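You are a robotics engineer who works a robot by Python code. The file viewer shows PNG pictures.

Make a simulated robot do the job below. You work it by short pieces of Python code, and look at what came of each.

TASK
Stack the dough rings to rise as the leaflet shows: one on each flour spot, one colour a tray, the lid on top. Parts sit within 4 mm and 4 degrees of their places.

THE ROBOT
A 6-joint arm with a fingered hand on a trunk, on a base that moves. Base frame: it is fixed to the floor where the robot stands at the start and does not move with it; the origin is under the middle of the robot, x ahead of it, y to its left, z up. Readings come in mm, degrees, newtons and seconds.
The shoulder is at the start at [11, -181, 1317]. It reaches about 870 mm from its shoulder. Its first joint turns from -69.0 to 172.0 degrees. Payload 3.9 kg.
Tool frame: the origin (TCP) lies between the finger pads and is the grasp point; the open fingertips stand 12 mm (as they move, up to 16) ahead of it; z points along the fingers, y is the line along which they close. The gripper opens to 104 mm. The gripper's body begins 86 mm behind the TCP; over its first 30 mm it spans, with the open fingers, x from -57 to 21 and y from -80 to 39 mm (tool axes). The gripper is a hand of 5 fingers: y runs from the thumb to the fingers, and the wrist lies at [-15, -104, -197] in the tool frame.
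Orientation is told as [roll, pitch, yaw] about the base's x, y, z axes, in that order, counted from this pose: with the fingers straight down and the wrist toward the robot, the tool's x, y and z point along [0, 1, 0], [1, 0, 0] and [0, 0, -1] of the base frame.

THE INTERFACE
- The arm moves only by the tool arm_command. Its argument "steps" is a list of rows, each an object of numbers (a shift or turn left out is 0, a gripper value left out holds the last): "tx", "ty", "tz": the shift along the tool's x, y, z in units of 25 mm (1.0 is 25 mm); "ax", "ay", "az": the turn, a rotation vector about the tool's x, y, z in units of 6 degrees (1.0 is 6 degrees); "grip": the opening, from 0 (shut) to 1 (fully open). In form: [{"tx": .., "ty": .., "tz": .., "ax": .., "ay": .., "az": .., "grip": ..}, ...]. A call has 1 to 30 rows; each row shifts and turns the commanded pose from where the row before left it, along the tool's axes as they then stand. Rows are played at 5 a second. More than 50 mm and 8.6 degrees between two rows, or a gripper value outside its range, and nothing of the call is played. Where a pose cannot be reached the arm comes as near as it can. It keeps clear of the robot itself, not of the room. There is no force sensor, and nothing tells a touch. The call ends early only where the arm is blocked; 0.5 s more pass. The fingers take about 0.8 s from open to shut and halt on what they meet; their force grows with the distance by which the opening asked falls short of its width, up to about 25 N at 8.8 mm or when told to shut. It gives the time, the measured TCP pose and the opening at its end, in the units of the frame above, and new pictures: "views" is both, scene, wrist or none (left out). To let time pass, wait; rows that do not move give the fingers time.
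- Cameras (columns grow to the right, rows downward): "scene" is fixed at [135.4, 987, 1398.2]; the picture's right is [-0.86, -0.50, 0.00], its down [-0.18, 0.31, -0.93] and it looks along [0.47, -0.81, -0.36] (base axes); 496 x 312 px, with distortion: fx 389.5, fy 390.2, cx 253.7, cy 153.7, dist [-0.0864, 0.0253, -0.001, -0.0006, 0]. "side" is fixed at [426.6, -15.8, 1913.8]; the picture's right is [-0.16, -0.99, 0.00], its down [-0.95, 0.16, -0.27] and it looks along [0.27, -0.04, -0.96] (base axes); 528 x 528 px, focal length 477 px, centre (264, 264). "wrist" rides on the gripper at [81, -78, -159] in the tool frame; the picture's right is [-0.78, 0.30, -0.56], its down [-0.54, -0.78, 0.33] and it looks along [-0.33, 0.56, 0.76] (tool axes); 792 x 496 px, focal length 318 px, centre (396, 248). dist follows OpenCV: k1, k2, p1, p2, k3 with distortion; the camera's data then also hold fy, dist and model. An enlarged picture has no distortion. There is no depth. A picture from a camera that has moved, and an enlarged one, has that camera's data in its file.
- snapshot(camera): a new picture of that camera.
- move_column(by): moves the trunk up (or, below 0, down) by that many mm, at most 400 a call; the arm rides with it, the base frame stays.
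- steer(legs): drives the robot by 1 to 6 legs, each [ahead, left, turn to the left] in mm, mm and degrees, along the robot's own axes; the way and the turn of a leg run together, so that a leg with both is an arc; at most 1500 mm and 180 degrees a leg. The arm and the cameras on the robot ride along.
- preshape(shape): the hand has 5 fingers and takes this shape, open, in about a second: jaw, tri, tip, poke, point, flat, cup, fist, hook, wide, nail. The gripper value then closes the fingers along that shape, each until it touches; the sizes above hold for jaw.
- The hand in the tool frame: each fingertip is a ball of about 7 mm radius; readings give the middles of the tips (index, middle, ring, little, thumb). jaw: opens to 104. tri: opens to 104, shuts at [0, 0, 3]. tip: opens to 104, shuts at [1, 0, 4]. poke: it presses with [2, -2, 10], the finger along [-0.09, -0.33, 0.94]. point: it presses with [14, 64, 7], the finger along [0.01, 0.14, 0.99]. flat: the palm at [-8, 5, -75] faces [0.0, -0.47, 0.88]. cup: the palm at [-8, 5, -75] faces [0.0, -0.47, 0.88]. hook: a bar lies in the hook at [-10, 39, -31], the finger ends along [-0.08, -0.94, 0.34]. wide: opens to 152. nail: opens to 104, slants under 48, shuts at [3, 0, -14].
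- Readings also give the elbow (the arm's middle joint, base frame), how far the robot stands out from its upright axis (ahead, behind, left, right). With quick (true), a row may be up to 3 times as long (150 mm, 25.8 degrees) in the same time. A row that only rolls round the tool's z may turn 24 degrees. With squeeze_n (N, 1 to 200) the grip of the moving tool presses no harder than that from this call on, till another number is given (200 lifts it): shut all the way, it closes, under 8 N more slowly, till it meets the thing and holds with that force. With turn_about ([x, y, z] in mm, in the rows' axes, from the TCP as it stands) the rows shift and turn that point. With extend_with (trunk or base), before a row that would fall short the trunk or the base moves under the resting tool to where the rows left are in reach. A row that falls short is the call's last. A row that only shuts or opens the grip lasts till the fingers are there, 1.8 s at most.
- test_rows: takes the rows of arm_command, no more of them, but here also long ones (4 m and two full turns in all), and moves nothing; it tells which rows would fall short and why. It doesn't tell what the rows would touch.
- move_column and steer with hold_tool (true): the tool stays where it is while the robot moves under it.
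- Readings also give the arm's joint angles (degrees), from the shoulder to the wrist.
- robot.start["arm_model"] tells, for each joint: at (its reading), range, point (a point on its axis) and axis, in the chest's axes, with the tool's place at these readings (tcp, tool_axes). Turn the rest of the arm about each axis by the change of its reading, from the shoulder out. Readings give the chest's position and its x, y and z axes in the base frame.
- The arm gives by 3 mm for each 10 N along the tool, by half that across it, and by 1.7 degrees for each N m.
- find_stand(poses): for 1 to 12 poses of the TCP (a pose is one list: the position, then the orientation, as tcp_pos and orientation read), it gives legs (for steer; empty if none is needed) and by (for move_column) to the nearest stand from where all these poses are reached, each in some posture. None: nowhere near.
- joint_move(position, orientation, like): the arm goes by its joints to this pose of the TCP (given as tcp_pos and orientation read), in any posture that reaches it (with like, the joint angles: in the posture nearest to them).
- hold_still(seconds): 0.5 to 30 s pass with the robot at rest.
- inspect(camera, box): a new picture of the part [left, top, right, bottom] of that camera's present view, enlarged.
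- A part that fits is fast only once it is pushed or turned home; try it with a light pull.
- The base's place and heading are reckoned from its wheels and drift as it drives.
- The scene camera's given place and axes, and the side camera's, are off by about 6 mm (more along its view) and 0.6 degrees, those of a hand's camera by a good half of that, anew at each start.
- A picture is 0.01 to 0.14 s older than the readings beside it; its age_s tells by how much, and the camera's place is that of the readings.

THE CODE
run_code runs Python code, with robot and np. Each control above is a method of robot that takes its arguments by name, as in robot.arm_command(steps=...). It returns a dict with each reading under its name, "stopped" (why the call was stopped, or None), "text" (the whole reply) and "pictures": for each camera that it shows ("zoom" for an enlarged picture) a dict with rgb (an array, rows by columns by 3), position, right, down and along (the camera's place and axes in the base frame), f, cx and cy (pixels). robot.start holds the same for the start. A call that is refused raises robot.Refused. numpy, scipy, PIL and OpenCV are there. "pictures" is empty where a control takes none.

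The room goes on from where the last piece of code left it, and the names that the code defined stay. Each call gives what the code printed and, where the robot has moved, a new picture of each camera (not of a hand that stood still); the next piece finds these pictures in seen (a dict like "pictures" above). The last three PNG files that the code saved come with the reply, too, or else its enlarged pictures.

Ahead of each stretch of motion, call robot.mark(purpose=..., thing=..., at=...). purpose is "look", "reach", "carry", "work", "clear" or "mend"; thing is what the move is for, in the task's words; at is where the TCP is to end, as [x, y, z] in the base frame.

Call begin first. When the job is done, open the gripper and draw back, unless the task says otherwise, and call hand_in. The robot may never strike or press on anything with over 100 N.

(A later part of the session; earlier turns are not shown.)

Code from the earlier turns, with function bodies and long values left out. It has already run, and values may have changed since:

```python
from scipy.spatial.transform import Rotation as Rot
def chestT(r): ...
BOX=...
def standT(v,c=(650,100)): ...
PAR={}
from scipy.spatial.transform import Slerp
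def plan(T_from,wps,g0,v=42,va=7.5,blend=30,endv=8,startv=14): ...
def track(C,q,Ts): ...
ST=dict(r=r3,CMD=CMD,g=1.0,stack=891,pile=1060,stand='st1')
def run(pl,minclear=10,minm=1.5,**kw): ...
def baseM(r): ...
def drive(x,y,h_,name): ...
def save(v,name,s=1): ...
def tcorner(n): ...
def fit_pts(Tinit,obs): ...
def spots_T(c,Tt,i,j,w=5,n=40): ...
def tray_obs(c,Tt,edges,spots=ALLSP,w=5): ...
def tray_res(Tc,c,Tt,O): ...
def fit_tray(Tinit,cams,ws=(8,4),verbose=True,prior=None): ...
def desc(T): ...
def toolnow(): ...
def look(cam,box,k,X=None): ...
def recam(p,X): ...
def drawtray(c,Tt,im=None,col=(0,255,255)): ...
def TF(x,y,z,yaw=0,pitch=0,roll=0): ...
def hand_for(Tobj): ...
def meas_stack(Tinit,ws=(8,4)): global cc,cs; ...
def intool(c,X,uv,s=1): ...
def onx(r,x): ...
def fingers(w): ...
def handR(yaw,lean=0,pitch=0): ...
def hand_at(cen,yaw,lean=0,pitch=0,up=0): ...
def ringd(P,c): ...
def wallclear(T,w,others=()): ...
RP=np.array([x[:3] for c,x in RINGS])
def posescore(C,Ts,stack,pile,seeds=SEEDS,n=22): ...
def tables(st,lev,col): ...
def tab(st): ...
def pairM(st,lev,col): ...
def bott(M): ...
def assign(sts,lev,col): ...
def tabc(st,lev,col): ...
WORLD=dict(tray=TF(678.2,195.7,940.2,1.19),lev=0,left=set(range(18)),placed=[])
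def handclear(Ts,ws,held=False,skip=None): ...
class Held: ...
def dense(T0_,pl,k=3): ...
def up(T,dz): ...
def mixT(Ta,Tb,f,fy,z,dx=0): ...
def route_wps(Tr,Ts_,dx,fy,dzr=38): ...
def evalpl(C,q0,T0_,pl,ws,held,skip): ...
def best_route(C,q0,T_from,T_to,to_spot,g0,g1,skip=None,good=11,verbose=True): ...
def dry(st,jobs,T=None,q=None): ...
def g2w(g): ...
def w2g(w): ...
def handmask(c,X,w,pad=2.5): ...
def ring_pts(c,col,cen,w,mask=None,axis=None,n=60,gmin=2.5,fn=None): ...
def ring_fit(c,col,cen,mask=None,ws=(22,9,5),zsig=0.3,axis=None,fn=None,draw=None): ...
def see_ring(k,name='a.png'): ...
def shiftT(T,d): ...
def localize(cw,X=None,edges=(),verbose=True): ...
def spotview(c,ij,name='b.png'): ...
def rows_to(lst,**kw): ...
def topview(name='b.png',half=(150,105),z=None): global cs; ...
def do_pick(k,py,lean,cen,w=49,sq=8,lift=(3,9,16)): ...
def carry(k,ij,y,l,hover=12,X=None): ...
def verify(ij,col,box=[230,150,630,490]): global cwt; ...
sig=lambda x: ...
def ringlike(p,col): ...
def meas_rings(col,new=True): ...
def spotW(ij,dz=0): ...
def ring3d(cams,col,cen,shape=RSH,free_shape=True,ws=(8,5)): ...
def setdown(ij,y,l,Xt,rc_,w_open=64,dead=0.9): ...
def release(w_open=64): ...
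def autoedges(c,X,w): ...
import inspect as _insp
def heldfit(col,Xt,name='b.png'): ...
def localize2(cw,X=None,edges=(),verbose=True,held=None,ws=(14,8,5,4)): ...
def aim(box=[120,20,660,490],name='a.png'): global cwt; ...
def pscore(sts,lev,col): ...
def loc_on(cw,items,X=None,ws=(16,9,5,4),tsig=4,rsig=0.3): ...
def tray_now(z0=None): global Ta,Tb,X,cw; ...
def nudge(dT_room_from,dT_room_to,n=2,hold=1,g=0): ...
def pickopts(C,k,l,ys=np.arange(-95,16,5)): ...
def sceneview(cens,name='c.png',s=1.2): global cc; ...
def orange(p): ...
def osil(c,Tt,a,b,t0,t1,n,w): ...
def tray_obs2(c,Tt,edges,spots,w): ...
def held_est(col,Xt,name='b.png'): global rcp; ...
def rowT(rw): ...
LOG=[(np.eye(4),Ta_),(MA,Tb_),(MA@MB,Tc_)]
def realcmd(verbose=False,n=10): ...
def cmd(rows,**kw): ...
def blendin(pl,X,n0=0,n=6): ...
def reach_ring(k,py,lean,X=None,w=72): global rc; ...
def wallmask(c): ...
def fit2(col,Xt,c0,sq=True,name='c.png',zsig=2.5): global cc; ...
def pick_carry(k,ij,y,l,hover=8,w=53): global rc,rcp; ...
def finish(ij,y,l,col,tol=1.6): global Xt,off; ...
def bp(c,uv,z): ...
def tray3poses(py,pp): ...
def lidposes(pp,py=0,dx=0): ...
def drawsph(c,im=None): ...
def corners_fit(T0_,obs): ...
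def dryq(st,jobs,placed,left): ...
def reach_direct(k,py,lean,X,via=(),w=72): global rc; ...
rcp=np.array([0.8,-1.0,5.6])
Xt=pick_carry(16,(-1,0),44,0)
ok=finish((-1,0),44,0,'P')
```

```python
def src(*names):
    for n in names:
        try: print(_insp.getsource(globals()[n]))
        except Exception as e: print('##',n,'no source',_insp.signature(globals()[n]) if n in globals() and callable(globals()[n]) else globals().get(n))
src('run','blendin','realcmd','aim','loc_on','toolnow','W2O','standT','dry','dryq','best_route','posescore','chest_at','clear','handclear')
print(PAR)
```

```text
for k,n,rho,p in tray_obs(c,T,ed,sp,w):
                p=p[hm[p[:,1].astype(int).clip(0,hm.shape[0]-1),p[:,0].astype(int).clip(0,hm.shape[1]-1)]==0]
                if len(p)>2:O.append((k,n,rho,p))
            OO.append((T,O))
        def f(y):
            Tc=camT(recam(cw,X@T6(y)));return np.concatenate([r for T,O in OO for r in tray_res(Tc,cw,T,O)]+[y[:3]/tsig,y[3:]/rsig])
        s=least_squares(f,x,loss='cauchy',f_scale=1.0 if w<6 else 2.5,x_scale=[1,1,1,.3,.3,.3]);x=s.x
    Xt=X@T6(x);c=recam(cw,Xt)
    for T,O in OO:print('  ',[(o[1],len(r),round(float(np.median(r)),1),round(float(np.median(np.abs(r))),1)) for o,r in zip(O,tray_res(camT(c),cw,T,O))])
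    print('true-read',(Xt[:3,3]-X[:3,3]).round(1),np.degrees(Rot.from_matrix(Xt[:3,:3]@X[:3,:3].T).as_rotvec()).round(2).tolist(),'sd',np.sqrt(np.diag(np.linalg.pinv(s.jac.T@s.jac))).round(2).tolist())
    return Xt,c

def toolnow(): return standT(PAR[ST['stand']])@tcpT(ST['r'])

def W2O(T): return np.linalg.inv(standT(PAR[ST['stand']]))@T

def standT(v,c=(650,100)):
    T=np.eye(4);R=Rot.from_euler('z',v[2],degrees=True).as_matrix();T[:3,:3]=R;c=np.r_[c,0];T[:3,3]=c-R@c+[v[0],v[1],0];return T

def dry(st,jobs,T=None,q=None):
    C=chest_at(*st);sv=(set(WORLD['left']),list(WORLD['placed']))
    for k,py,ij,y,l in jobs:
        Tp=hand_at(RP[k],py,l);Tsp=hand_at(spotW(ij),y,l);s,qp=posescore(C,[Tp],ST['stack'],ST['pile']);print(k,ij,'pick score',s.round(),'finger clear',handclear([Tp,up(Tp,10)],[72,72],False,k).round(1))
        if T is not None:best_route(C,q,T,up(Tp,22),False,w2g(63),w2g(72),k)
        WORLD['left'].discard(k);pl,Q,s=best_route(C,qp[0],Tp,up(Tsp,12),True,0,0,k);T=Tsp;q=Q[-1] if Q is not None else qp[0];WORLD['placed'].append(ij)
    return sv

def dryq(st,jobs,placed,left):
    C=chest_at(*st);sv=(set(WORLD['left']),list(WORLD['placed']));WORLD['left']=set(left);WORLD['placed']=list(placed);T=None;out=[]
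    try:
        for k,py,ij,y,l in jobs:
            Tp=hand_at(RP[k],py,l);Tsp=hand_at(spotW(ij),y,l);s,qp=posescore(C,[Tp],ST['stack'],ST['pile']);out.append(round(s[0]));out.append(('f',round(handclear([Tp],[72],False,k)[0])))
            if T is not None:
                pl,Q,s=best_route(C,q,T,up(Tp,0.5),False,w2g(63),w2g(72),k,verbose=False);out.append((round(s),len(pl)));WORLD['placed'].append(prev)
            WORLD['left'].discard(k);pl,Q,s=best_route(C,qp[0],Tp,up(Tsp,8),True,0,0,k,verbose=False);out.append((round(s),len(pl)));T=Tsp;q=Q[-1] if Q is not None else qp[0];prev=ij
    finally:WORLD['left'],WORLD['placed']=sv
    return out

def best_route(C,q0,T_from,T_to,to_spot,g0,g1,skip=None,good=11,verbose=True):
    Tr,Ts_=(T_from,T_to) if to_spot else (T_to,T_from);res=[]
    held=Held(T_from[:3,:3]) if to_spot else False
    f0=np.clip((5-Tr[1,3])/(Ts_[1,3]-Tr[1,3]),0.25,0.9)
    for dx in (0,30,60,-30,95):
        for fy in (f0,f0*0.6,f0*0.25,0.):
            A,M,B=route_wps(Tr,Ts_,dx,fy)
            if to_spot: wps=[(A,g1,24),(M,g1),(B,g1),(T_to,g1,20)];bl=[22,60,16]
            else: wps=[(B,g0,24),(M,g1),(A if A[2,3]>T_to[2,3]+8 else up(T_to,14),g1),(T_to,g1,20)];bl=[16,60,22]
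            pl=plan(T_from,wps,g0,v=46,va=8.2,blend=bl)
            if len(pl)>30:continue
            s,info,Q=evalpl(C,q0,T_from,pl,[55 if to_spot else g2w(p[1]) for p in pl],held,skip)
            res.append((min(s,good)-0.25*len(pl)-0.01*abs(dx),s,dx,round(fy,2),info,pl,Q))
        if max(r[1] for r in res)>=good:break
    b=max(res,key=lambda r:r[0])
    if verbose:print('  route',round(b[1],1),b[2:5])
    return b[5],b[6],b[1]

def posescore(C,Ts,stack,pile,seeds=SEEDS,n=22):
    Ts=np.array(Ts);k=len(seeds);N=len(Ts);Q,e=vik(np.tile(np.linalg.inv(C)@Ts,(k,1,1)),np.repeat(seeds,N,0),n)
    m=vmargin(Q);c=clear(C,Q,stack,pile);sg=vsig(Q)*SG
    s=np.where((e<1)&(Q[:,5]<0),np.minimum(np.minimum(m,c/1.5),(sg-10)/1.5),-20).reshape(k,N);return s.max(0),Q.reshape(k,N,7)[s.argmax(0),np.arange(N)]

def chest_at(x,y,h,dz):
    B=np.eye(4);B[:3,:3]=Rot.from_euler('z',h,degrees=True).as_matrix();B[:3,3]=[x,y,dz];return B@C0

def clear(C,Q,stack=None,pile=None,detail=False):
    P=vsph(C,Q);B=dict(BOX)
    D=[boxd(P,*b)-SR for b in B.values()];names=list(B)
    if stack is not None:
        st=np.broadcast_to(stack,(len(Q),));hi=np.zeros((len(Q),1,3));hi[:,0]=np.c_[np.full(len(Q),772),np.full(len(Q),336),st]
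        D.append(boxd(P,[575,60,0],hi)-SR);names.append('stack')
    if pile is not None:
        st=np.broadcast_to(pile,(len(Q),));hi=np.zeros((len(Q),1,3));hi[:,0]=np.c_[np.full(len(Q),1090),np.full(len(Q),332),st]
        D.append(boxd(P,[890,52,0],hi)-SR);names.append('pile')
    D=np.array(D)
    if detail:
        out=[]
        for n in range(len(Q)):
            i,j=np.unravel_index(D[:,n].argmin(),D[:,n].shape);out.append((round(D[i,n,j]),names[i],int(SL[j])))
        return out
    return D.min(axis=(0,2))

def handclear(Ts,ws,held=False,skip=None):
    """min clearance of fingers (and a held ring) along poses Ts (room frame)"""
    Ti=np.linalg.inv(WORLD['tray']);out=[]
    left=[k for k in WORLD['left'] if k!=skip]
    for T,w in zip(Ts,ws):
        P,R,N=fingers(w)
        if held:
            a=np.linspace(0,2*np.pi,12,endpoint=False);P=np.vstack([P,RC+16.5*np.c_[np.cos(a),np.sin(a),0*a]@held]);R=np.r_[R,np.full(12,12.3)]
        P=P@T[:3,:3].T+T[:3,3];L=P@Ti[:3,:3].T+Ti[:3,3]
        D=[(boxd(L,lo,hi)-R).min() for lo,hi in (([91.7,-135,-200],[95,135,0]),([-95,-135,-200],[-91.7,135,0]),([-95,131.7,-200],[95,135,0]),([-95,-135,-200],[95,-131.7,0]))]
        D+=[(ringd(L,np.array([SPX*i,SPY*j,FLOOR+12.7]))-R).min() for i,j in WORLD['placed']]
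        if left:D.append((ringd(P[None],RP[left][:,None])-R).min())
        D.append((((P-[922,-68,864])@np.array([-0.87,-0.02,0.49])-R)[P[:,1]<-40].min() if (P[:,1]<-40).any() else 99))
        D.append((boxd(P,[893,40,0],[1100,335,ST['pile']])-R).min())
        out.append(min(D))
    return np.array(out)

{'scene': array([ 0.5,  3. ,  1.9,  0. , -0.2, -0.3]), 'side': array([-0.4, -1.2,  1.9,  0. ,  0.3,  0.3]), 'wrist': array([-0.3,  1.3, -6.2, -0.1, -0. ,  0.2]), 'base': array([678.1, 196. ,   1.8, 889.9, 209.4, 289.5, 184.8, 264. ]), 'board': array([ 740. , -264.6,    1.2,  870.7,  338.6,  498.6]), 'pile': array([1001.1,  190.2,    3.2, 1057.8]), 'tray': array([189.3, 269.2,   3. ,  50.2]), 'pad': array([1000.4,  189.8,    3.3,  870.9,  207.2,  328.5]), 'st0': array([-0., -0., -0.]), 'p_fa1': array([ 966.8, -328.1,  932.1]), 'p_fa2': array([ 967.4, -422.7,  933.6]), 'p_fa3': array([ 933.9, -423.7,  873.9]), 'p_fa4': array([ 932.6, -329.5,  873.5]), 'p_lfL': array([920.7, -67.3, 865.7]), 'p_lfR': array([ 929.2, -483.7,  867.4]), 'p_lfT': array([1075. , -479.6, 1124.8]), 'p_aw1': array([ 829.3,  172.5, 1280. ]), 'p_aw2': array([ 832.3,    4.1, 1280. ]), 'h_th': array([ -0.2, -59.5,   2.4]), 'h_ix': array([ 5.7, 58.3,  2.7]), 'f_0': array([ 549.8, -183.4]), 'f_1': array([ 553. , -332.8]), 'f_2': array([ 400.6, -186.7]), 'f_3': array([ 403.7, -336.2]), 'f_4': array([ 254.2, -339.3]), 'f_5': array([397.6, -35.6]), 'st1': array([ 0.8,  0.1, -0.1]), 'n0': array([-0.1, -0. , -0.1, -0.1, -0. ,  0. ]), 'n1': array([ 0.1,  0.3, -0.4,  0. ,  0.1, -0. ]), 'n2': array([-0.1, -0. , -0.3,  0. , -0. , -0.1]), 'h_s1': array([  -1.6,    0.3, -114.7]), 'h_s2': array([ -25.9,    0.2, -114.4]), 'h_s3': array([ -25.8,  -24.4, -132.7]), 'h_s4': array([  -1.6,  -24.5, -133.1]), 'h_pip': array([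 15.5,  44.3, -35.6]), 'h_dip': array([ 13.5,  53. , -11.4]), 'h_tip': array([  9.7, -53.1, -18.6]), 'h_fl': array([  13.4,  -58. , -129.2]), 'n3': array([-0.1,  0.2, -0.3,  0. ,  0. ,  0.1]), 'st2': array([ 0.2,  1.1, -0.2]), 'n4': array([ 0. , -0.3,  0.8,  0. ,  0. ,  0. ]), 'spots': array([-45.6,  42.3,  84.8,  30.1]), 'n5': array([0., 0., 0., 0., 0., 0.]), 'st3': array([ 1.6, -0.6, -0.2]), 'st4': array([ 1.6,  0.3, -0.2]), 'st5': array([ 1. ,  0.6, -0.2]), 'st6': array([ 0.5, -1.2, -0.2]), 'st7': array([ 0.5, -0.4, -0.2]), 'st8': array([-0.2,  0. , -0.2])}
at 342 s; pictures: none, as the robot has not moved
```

```python
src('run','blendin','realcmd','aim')
jobs=[(5,-20,(1,0),57,-12),(4,-45,(-1,-1),42,0)]
for st in [(115,-15,44,35),(115,-15,40,35),(120,-30,44,35)]:
    print(st,dryq(st,jobs,WORLD['placed']+[(-1,0)],WORLD['left']))
```

```text
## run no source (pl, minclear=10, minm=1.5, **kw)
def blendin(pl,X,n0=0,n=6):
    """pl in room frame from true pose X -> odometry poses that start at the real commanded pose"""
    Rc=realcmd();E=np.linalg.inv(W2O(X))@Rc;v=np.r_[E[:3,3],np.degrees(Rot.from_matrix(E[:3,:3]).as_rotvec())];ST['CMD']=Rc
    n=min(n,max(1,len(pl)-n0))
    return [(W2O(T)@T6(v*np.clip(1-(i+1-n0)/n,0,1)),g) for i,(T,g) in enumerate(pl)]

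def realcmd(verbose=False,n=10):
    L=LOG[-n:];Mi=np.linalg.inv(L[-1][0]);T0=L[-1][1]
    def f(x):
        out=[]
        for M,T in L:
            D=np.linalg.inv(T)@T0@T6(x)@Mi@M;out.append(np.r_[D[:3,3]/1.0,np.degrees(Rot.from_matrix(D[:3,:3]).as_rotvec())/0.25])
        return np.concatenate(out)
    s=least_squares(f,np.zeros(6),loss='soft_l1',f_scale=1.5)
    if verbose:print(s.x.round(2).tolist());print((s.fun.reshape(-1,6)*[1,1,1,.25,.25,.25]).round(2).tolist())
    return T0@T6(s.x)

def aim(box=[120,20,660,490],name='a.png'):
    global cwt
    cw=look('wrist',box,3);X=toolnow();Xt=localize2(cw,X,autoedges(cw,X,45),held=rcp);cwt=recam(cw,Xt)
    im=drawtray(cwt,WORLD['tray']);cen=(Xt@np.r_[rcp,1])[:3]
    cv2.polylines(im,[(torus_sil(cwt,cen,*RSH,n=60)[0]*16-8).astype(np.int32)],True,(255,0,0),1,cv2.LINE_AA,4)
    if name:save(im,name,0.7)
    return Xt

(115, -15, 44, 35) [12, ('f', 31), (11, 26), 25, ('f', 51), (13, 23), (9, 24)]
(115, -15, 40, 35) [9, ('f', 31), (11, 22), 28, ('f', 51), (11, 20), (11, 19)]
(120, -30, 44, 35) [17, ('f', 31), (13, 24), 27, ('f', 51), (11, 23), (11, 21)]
at 342 s; pictures: none, as the robot has not moved
```

```python
for st in [(120,-30,42,35),(120,-25,41,35),(125,-30,40,35),(115,-30,40,35)]:
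    print(st,dryq(st,jobs,WORLD['placed']+[(-1,0)],WORLD['left']))
print(BOX)
print({k:v for k,v in ST['r'].items() if k not in ('pictures','text')})
```

```text
(120, -30, 42, 35) [17, ('f', 31), (11, 24), 29, ('f', 51), (12, 20), (10, 21)]
(120, -25, 41, 35) [16, ('f', 31), (11, 22), 29, ('f', 51), (11, 20), (9, 19)]
(125, -30, 40, 35) [19, ('f', 31), (9, 22), 29, ('f', 51), (9, 20), (6, 18)]
(115, -30, 40, 35) [15, ('f', 31), (10, 21), 29, ('f', 51), (10, 20), (8, 18)]
{'table': ([540, -900, 0], [1200, 390, 865]), 'rings': ([600, -490, 0], [880, -30, 898]), 'rc': ([-600, -1000, 0], [553, -372, 915]), 'lc': ([497, 385, 0], [1200, 1200, 865]), 'bowl': ([590, 440, 0], [800, 660, 940]), 'jar': ([880, 390, 0], [1000, 500, 985]), 'awn': ([828, -800, 1277], [1200, 360, 1305]), 'leaf1': ([915, -485, 0], [1200, -55, 930]), 'leaf2': ([945, -485, 0], [1200, -55, 1000]), 'leaf3': ([975, -485, 0], [1200, -55, 1160]), 'base': ([570, 47, 0], [788, 343, 891])}
{'stopped': None, 'time_s': 341.5, 'tcp_pos': [635.8, 197.2, 1010.4], 'orientation': [-0.1, -0.1, 44.1], 'gripper_width': 62.8, 'shape': 'tri', 'fingertips': [[9.1, 37.9, 4.3], [-9.1, 37.8, 3.4], [-24.9, -6.8, -55.3], [-36.3, -8.0, -61.8], [0.6, -38.8, 3.3]], 'joint angles': [26.5, 6.7, 0.0, 96.7, 11.2, -86.2, -6.0], 'elbow': [310.4, 2.1, 1073.1], "joints allow a turn about the tool's z of": [150.0, -100.0], 'trunk travel left (down, up)': [-455.0, 2.0], 'robot x, y, heading': [32.1, 72.2, 36.3], 'stands out': [631.0, 309.0, 284.0, 321.0], 'chest position': [12.0, 53.0, 1352.0], 'chest axes': [[0.8072, 0.5903, -0.0012], [-0.5903, 0.8072, 0.0023], [0.0024, -0.0011, 1.0]]}
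at 342 s; pictures: none, as the robot has not moved
```

```python
print(dryq((119,-21,42,35),jobs,WORLD['placed']+[(-1,0)],WORLD['left']))
X=Xt.copy();Tu=shiftT(up(X,75),[8,-8,0])
robot.mark(purpose='clear',thing='purple dough ring',at=[float(a) for a in Tu[:3,3]])
pl=plan(X,[(up(X,40),w2g(63),24),(Tu,w2g(66))],ST['g'],v=40,blend=15)
hc=handclear([p[0] for p in pl],[g2w(p[1]) for p in pl],False);print(hc.round())
run(blendin(pl,X,2),minm=0.5)
WORLD['placed'].append((-1,0))
robot.mark(purpose='reach',thing='purple dough ring',at=[float(a) for a in hand_at(RP[5],-20,-12)[:3,3]])
r0=ST['r'];drive(119,-21,42,'st9');Gm=baseM(ST['r'])@np.linalg.inv(baseM(r0));LOG[:]=[(M_,Gm@T_) for M_,T_ in LOG]
```

```text
[15, ('f', 31), (12, 24), 28, ('f', 51), (12, 20), (12, 21)]
[ 8. 13. 23. 36. 43.]
rows 5 ikerr 0.0 margin 19.0 sig 91.0 clear (35, 'stack', 6) dq 3.0 qend [ 33.  10. 100.  15. -96.  -4.]
None t 343.0 tcp [645.2, 188.9, 1084.4] [-0.1, -0.1, 44.1] w 65.4 q [33.7, 9.2, 0.0, 100.3, 13.9, -96.8, -4.3] base [32.1, 72.2, 36.3] chest [12.2, 53.0, 1352.0]
cmd-meas [-0.5 -0.5 -0.1] [0.13, 0.02, -0.09]
None t 345.0 tcp [715.5, 157.1, 1085.1] [-0.1, -0.1, 49.5] w 65.4 q [33.7, 9.1, 0.0, 100.5, 13.8, -96.9, -4.3] base [116.9, -19.6, 41.6] chest [98.6, -38.6, 1351.8]
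cmd-meas [ 0.7 -4.4 -0.8]
at 345 s; pictures: scene, wrist, side
```

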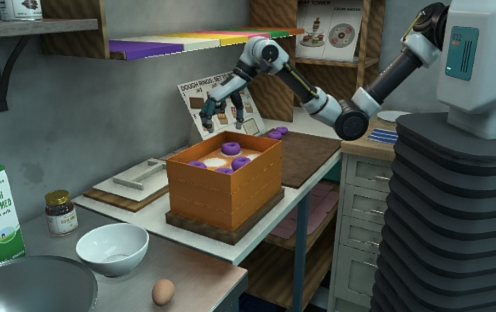

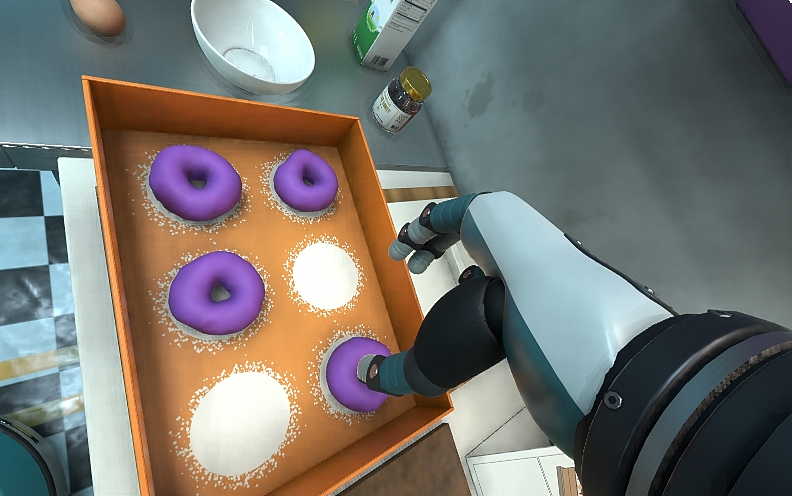

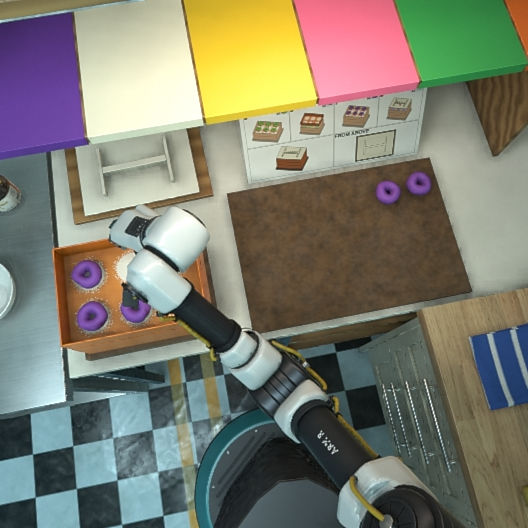

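```python
Xr=toolnow();cw=look('wrist',[60,40,660,496],3)
Xt=localize2(cw,Xr,autoedges(cw,Xr,45),held=None);cwt=recam(cw,Xt)
save(drawtray(cwt,WORLD['tray']),'a.png',0.7)
print(realcmd(True)[:3,3]-ST['r']['tcp_pos'])
```

```text
[('topB', 6, 0.2, 0.2), ('topF', 12, -0.2, 0.2), ('topL', 16, -0.0, 0.1), ('topR', 8, -0.0, 0.1), ((-1, -1), 38, 0.4, 0.4), ((-1, 0), 17, 0.3, 0.3), ((-1, 1), 16, 0.0, 0.2), ((1, -1), 19, 0.8, 0.8), ((1, 0), 39, 0.3, 0.5), ((1, 1), 18, -0.0, 0.1)] sd [0.05, 0.09, 0.09, 0.08, 0.07, 0.02]
true-read [ 1.4 -3.  -1.6] [-0.1, 0.19, 0.13]
[0.0, -0.65, 0.14, 0.11, 0.0, -0.08]
[[-0.54, 0.14, 0.02, 0.07, 0.1, -0.16], [1.31, -1.38, 0.33, 0.11, 0.22, -0.06], [0.15, -0.36, -0.39, -0.12, 0.22, 0.09], [0.39, 0.47, 0.46, 0.13, -0.06, -0.03], [-1.41, -0.43, -0.42, 0.02, 0.02, -0.11], [-0.66, -0.63, -0.01, 0.02, 0.02, -0.11], [-0.98, -1.81, -1.2, -0.13, 0.16, 0.13], [-0.4, -0.14, 0.78, 0.04, 0.1, -0.05], [-0.12, 0.37, 0.69, 0.04, 0.1, -0.05], [0.0, -0.65, 0.14, 0.11, 0.0, -0.08]]
[ 0.7 -4.4 -0.8]
at 345 s; pictures: a.png
```

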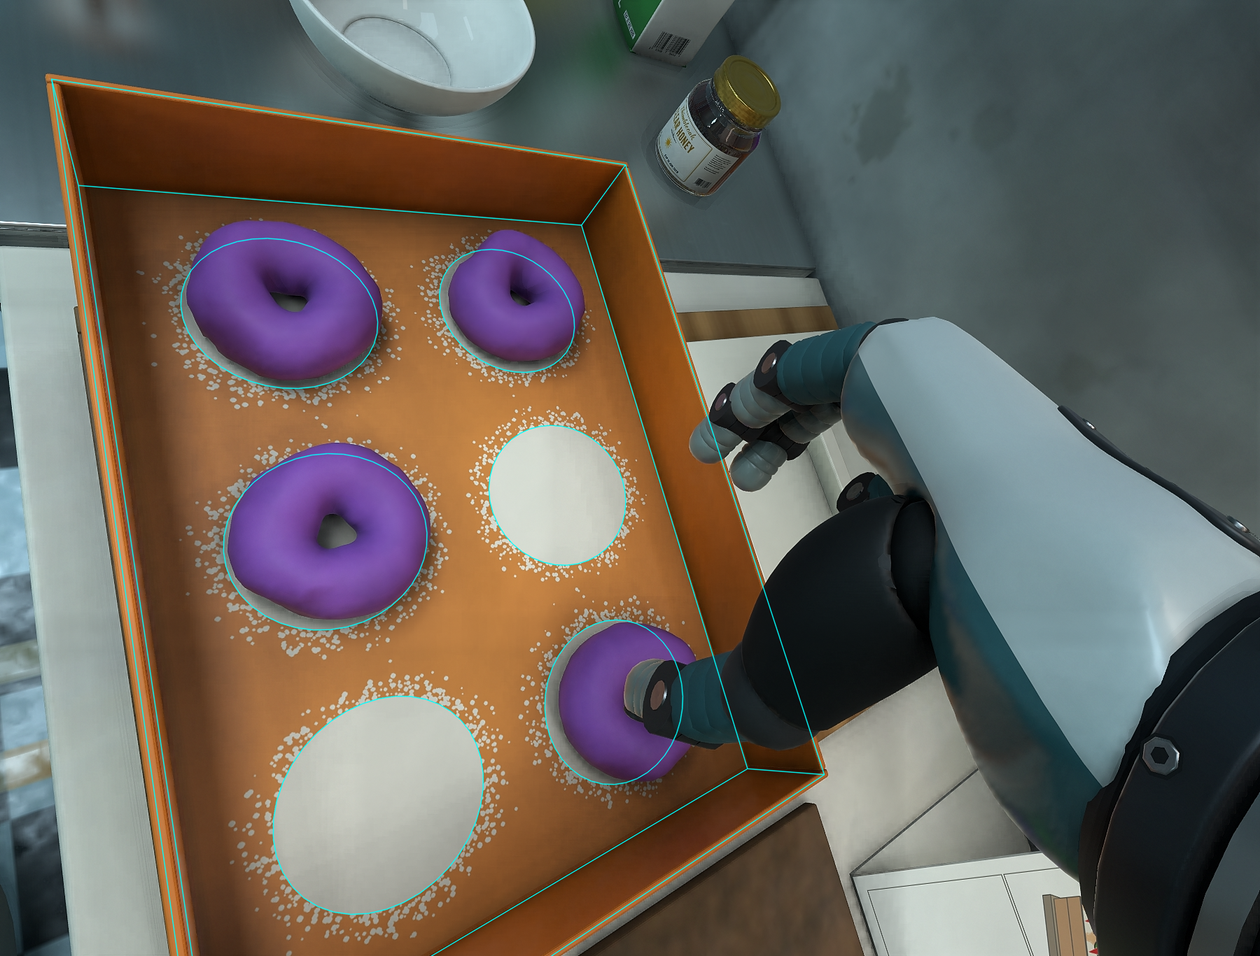

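```python
PAR['st9'][:2]+=[0.3,-1.0]
Tp=hand_at(RP[5],-20,-12);S=standT(PAR['st9']);C=S@chestT(ST['r']);q0=np.array(ST['r']['joint angles'])
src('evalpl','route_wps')
def interpT(A,B,f):
    T=np.eye(4);T[:3,:3]=Slerp([0,1],Rot.from_matrix([A[:3,:3],B[:3,:3]]))([f]).as_matrix()[0];T[:3,3]=A[:3,3]*(1-f)+B[:3,3]*f;return T
for f,p in [(0.3,(735,0,1078)),(0.3,(750,0,1078)),(0.35,(745,-30,1070)),(0.2,(750,-20,1075))]:
    V=interpT(Xt,Tp,f);V[:3,3]=p
    pl=plan(Xt,[(V,w2g(76)),(up(Tp,52),w2g(72)),(up(Tp,0.5),w2g(72),20)],ST['g'],v=44,blend=[70,26])
    s,info,Q=evalpl(C,q0,Xt,pl,[g2w(p_[1]) for p_ in pl],False,5);print(f,p,round(s,1),info)
```

```text
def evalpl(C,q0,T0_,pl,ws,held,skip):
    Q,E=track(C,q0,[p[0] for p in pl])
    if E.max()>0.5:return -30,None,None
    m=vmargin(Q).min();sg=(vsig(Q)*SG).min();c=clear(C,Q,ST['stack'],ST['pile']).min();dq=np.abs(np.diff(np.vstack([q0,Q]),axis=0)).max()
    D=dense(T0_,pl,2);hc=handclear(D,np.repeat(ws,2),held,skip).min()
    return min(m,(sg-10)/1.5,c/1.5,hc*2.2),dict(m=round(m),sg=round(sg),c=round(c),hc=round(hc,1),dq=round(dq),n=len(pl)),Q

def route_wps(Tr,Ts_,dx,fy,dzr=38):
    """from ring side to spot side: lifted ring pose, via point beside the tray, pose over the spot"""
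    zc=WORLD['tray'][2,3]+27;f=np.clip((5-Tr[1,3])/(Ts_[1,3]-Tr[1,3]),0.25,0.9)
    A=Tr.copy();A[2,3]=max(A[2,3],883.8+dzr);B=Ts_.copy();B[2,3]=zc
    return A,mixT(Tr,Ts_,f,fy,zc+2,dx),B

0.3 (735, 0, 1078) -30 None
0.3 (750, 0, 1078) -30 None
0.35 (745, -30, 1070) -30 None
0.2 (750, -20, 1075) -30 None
at 345 s; pictures: none, as the robot has not moved
```

```python
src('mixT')
res=[]
for fy in (0,0.1,0.2,0.35,0.5,0.7):
  for p in [(735,0,1070),(765,0,1070),(735,-30,1060),(770,-40,1060),(700,0,1070)]:
    for hz in (38,52):
        V=interpT(Xt,Tp,fy);V[:3,3]=p
        pl=plan(Xt,[(V,w2g(74)),(up(Tp,hz),w2g(72)),(up(Tp,0.5),w2g(72),20)],ST['g'],v=46,va=8.2,blend=[70,22])
        s,info,Q=evalpl(C,q0,Xt,pl,[g2w(p_[1]) for p_ in pl],False,5);res.append((s,fy,p,hz,info))
for r_ in sorted(res,key=lambda r:-r[0])[:8]:print(r_)
Q,E=track(C,q0,[p[0] for p in pl]);print(E.round(1),Q.round())
```

```text
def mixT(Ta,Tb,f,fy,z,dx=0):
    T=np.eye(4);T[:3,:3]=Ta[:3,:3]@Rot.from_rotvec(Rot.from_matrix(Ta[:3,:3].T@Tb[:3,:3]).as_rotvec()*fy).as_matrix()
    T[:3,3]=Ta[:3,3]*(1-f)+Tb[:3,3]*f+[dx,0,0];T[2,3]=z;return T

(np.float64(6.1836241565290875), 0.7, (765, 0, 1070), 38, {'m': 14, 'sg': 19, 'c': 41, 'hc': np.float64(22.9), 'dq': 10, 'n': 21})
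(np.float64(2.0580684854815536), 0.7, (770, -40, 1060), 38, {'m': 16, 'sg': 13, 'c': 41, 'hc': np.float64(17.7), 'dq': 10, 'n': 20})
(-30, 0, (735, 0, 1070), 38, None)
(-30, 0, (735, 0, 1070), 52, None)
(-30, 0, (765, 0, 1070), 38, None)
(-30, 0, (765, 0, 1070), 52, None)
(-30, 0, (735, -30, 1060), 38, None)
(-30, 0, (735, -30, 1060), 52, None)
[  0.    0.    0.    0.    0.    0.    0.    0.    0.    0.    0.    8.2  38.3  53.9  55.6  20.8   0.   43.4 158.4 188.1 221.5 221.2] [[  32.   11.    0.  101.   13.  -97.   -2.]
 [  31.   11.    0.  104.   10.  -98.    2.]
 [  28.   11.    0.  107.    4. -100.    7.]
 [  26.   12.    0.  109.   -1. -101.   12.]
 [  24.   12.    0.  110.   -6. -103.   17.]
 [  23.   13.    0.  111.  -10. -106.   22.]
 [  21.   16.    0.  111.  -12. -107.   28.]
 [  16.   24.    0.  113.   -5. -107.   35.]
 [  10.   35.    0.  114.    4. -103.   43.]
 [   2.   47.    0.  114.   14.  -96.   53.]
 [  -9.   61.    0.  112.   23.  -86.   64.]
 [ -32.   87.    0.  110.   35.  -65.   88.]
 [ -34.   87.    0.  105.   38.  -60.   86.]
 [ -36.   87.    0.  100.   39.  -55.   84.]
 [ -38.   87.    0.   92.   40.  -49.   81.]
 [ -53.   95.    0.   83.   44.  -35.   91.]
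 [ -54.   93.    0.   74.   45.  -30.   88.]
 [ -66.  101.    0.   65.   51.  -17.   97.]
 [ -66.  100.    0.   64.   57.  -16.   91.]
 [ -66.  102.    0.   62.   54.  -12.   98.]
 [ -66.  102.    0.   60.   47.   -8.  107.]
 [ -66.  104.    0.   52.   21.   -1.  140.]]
at 345 s; pictures: none, as the robot has not moved
```

```python
res=[]
for fy in (0.55,0.7,0.85,1.0):
  for p in [(765,0,1070),(790,0,1066),(810,0,1066),(790,-40,1050),(810,-40,1040),(820,-80,1020)]:
    for hz in (38,):
        V=interpT(Xt,Tp,fy);V[:3,3]=p
        pl=plan(Xt,[(V,w2g(74)),(up(Tp,hz),w2g(72)),(up(Tp,0.5),w2g(72),20)],ST['g'],v=46,va=8.2,blend=[70,22])
        s,info,Q=evalpl(C,q0,Xt,pl,[g2w(p_[1]) for p_ in pl],False,5);res.append((s,fy,p,hz,info,pl))
res.sort(key=lambda r:-r[0])
for r_ in res[:8]:print(r_[:5])
```

```text
(np.float64(12.208509189973695), 1.0, (820, -80, 1020), 38, {'m': 19, 'sg': 28, 'c': 41, 'hc': np.float64(11.7), 'dq': 8, 'n': 21})
(np.float64(12.208486540283724), 1.0, (790, 0, 1066), 38, {'m': 13, 'sg': 28, 'c': 41, 'hc': np.float64(23.9), 'dq': 9, 'n': 23})
(np.float64(12.208437998219333), 1.0, (810, -40, 1040), 38, {'m': 17, 'sg': 28, 'c': 41, 'hc': np.float64(16.4), 'dq': 8, 'n': 22})
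(np.float64(12.208413078953555), 1.0, (810, 0, 1066), 38, {'m': 16, 'sg': 28, 'c': 41, 'hc': np.float64(25.4), 'dq': 8, 'n': 23})
(np.float64(12.208110543364535), 0.85, (790, -40, 1050), 38, {'m': 16, 'sg': 28, 'c': 41, 'hc': np.float64(17.1), 'dq': 9, 'n': 21})
(np.float64(12.20798808152435), 0.85, (790, 0, 1066), 38, {'m': 15, 'sg': 28, 'c': 41, 'hc': np.float64(23.7), 'dq': 9, 'n': 22})
(np.float64(12.207964185898412), 0.85, (820, -80, 1020), 38, {'m': 19, 'sg': 28, 'c': 41, 'hc': np.float64(10.9), 'dq': 8, 'n': 20})
(np.float64(12.207915602815724), 0.85, (810, -40, 1040), 38, {'m': 19, 'sg': 28, 'c': 41, 'hc': np.float64(16.3), 'dq': 8, 'n': 21})
at 345 s; pictures: none, as the robot has not moved
```

```python
pl=[r_ for r_ in res if r_[1]==0.85 and r_[2]==(810,-40,1040)][0][5]
robot.mark(purpose='reach',thing='purple dough ring',at=[float(a) for a in Tp[:3,3]])
run(blendin(pl,Xt,0,4),minm=0.5)
cen,n,e=see_ring(5);rc=(np.linalg.inv(toolnow())@np.r_[cen,1])[:3];print('ring in tool',rc);meas_rings('P')
```

```text
rows 21 ikerr 0.0 margin 19.0 sig 28.0 clear (39, 'leaf1', 6) dq 8.0 qend [ 10.  55.  37.  28. -40.  32.]
None t 350.2 tcp [847.4, -455.5, 884.8] [-12.1, -0.1, -19.6] w 73.8 q [5.1, 56.1, 0.0, 43.4, 27.6, -42.3, 37.2] base [116.8, -19.5, 41.6] chest [98.6, -42.1, 1351.4]
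cmd-meas [ 0.6 -3.9  2.9] [0.14, 0.1, 0.18]
ring 5 seen-known [-2.3  1.1 -0.1] 35 0.26
ring in tool [-3.6 -1.4  1.9]
(-1, 1) off x -0.5 y -1.5  |1.6|  (to base 0.6)  size 57.3 x 58.4
(1, 1) off x -0.3 y -0.5  |0.6|  (to base 0.4)  size 54.5 x 61.2
(1, -1) off x 0.7 y -1.0  |1.3|  (to base 0.9)  size 56.7 x 58.2
(-1, 0) off x -0.7 y -0.3  |0.8|  (to base 0.7)  size 57.1 x 57.6
at 350 s; pictures: scene, wrist, side, a.png, b.png
```

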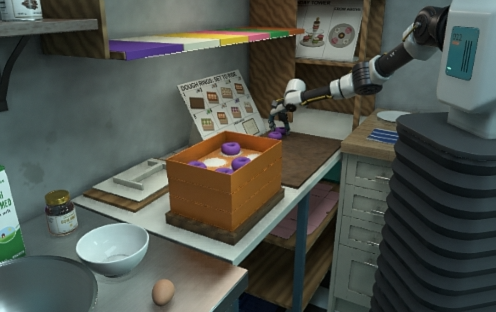

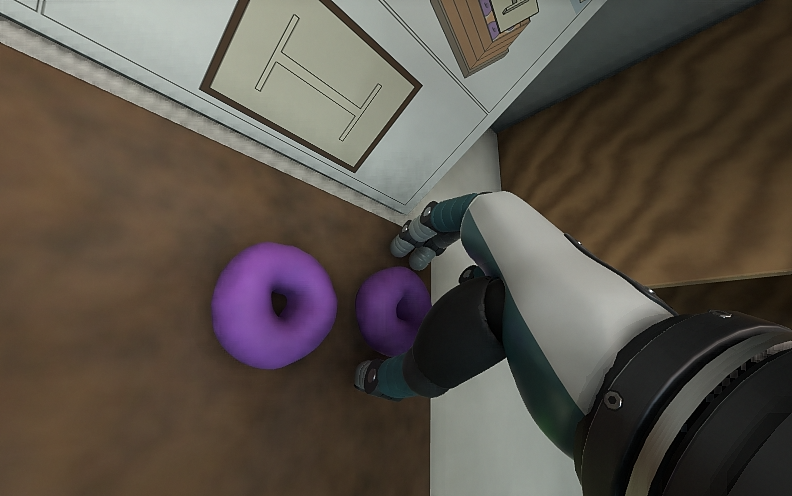

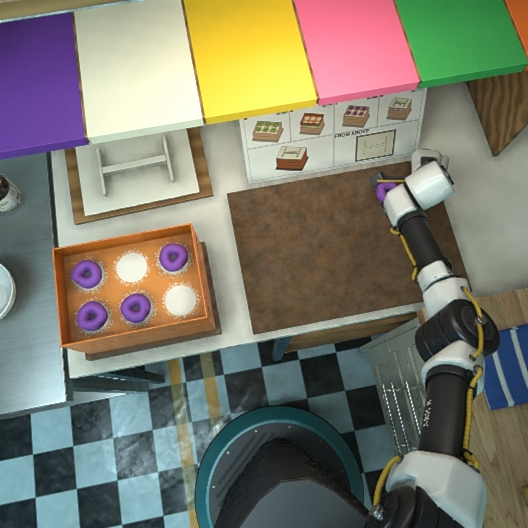

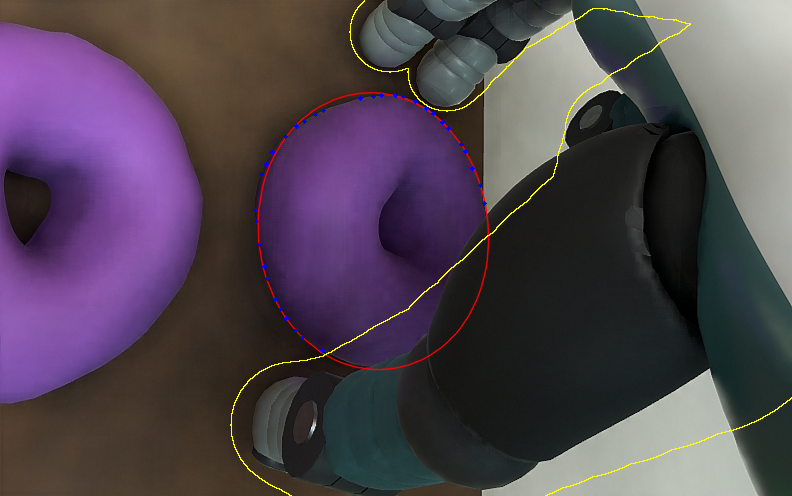

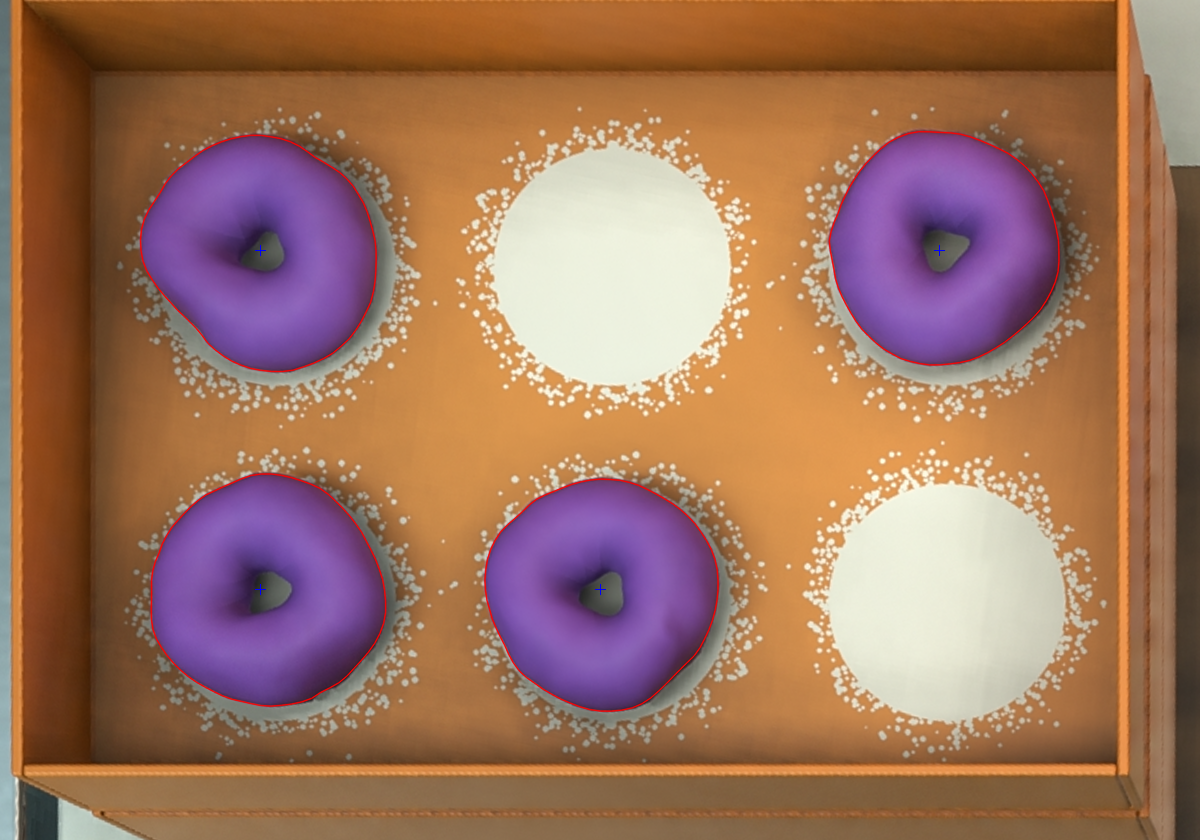

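```python
LOG[:-1]=[(M_,shiftT(T_,[-0.6,3.8,0])) for M_,T_ in LOG[:-1]]
print(realcmd()[:3,3]-ST['r']['tcp_pos'])
Xt=pick_carry(5,(1,0),57,-12)
```

```text
[ 0.1 -0.1  2.3]
  route 11.8 (0, np.float64(0.18), {'m': 12, 'sg': 28, 'c': 32, 'hc': np.float64(9.3), 'dq': 11, 'n': 25})
rows 29 ikerr 0.0 margin 12.0 sig 27.0 clear (32, 'stack', 6) dq 11.0 qend [ 32.  -1.  88.  -1. -81. -20.]
None t 357.6 tcp [719.7, 200.1, 1017.8] [-11.8, -0.3, 57.2] w 41.8 q [31.8, -0.8, 0.0, 89.0, -0.6, -81.9, -19.5] base [116.7, -19.5, 41.6] chest [97.5, -38.4, 1352.1]
cmd-meas [ 0.3  0.7 -0.2] [0.3, -0.2, -0.05]
[[8.9, 26.2, 3.9], [-8.8, 27.8, 3.6], [-23.8, -6.2, -57.2], [-36.2, -7.2, -63.2], [0.0, -30.5, 3.4]]
   [('topB', 3, -0.0, 0.0), ('topB', 4, 0.1, 0.1), ('topL', 12, -0.1, 0.1), ((-1, -1), 12, 0.5, 0.6), ((-1, 0), 19, 0.4, 0.4), ((-1, 1), 14, -0.1, 0.2), ((1, -1), 16, -0.0, 0.2), ((1, 0), 18, 0.2, 0.3), ((1, 1), 17, 0.0, 0.1)] sd [0.05, 0.05, 0.07, 0.04, 0.06, 0.03]
true-read [ 1.4 -1.4 -0.2] [-0.07, 0.13, 0.09]
held fit in tool [-0.8 -3.4  2.6] rcp [-0.8 -1.5  2.6] 15 0.33
mid -1.8 rcp -> [-1.  -2.9  1.9]
two-view: in tool [-0.9 -2.5  3.6] scale [1.05, 0.88, 1.17] [25, 36]
rcp [-1.1 -2.6  2.2] ring-spot [ 0.7 -3.2  8.4]
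at 358 s; pictures: scene, wrist, side, a.png, c.png
```

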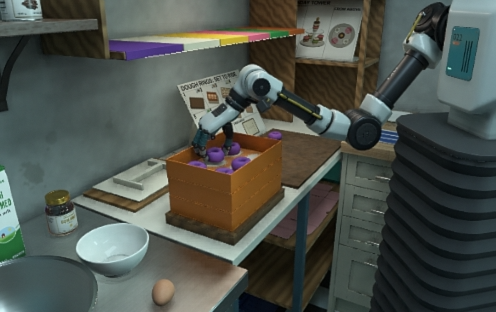

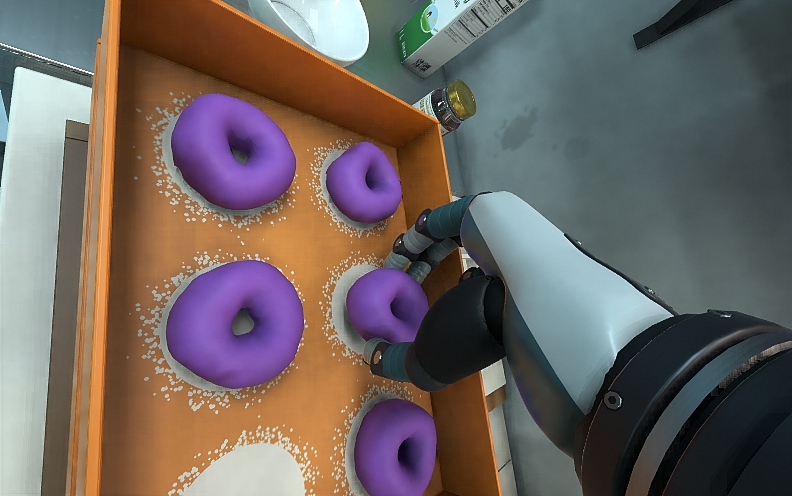

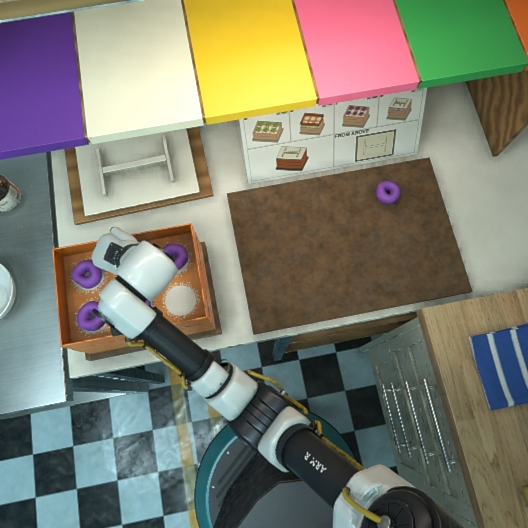

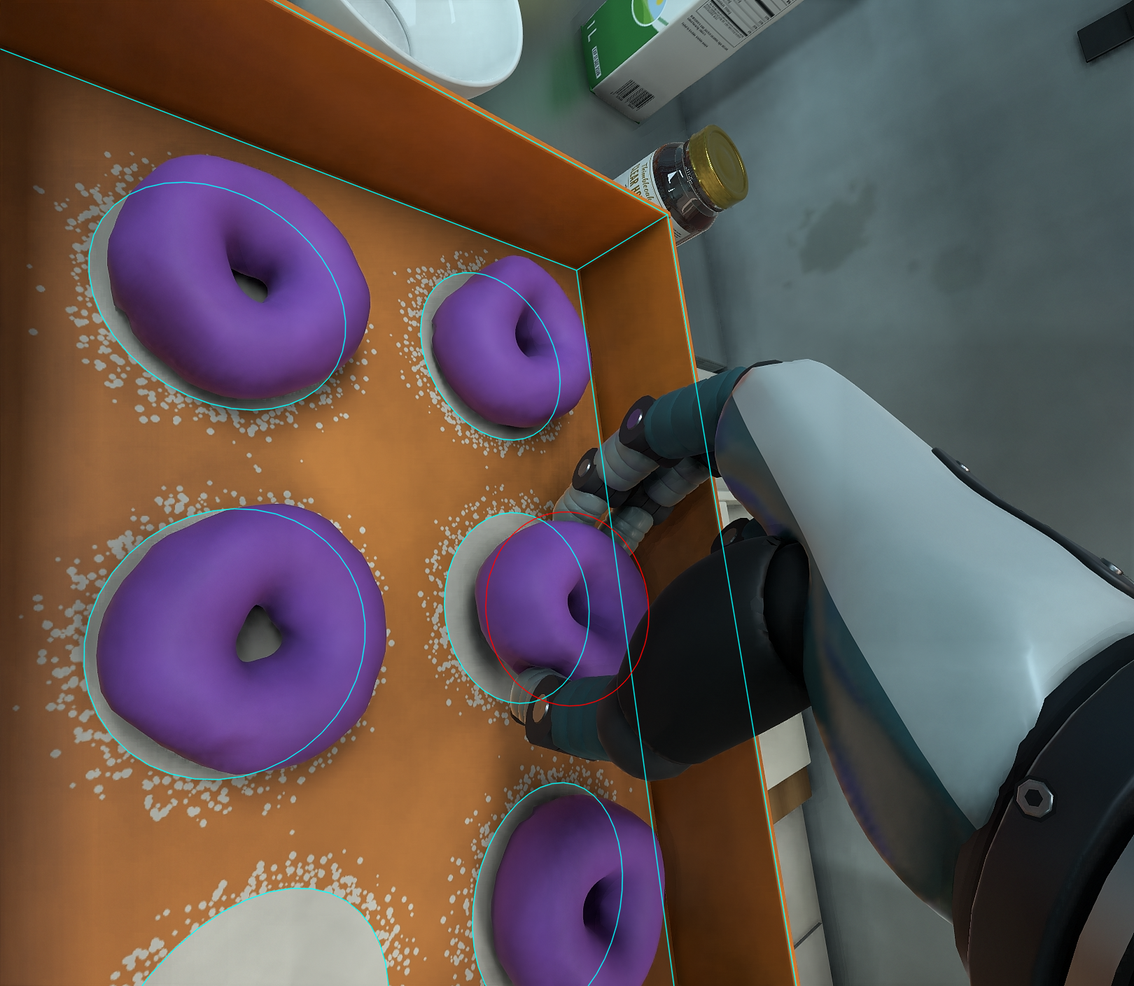

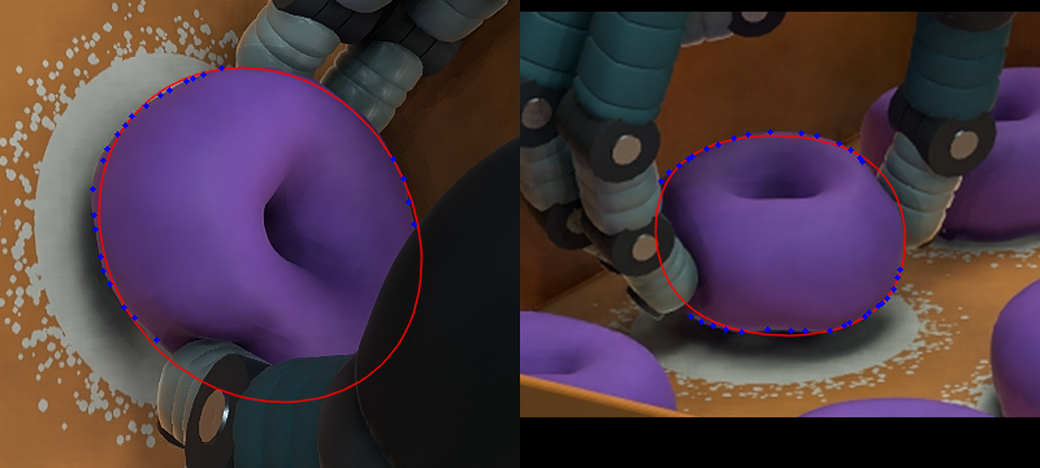

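```python
rcp[1]+=0.6
ok=finish((1,0),57,-12,'P');print(ok)
```

```text
None t 358.3 tcp [719.3, 202.8, 1010.0] [-11.8, -0.3, 57.2] w 41.8 q [31.5, -1.2, 0.0, 87.7, -0.9, -80.4, -19.5] base [116.7, -19.5, 41.6] chest [97.4, -38.3, 1352.1]
[[8.9, 26.2, 3.9], [-8.8, 27.8, 3.6], [-23.8, -6.2, -57.2], [-36.2, -7.2, -63.2], [0.0, -30.5, 3.4]]
   [('topB', 3, -0.0, 0.0), ('topB', 4, 0.1, 0.1), ('topL', 10, -0.1, 0.1), ((-1, -1), 9, 0.6, 0.6), ((-1, 0), 20, 0.3, 0.3), ((-1, 1), 14, -0.1, 0.3), ((1, -1), 14, -0.0, 0.2), ((1, 0), 15, 0.2, 0.3), ((1, 1), 18, 0.0, 0.2)] sd [0.05, 0.05, 0.07, 0.04, 0.07, 0.03]
true-read [ 1.5 -0.8 -0.8] [-0.07, 0.13, 0.09]
ring-spot [0.8 0.6 0. ]
None t 359.6 tcp [719.2, 202.6, 1010.1] [-11.8, -0.3, 57.2] w 63.1 q [31.5, -1.2, 0.0, 87.7, -0.9, -80.4, -19.5] base [116.8, -19.5, 41.6] chest [97.4, -38.4, 1352.1]
[[8.8, 38.2, 4.0], [-8.7, 38.3, 3.7], [-24.8, -6.4, -55.8], [-36.2, -8.9, -61.9], [-0.1, -38.3, 2.7]]
   [('topB', 3, -0.1, 0.1), ('topB', 4, 0.1, 0.1), ('topL', 10, -0.1, 0.1), ((-1, -1), 9, 0.5, 0.6), ((-1, 0), 19, 0.3, 0.3), ((-1, 1), 13, -0.1, 0.3), ((1, -1), 14, -0.1, 0.2), ((1, 0), 15, 0.2, 0.2), ((1, 1), 18, 0.1, 0.2)] sd [0.05, 0.05, 0.07, 0.04, 0.07, 0.03]
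true-read [ 1.6 -0.9 -0.8] [-0.08, 0.12, 0.09]
two-view: in tool [-0.7 -1.7  3.5] scale [1.03, 0.98, 1.05] [30, 46]
relaxed [ 0.8  0.7 -1.2]
True
at 360 s; pictures: scene, wrist, side, c.png
```

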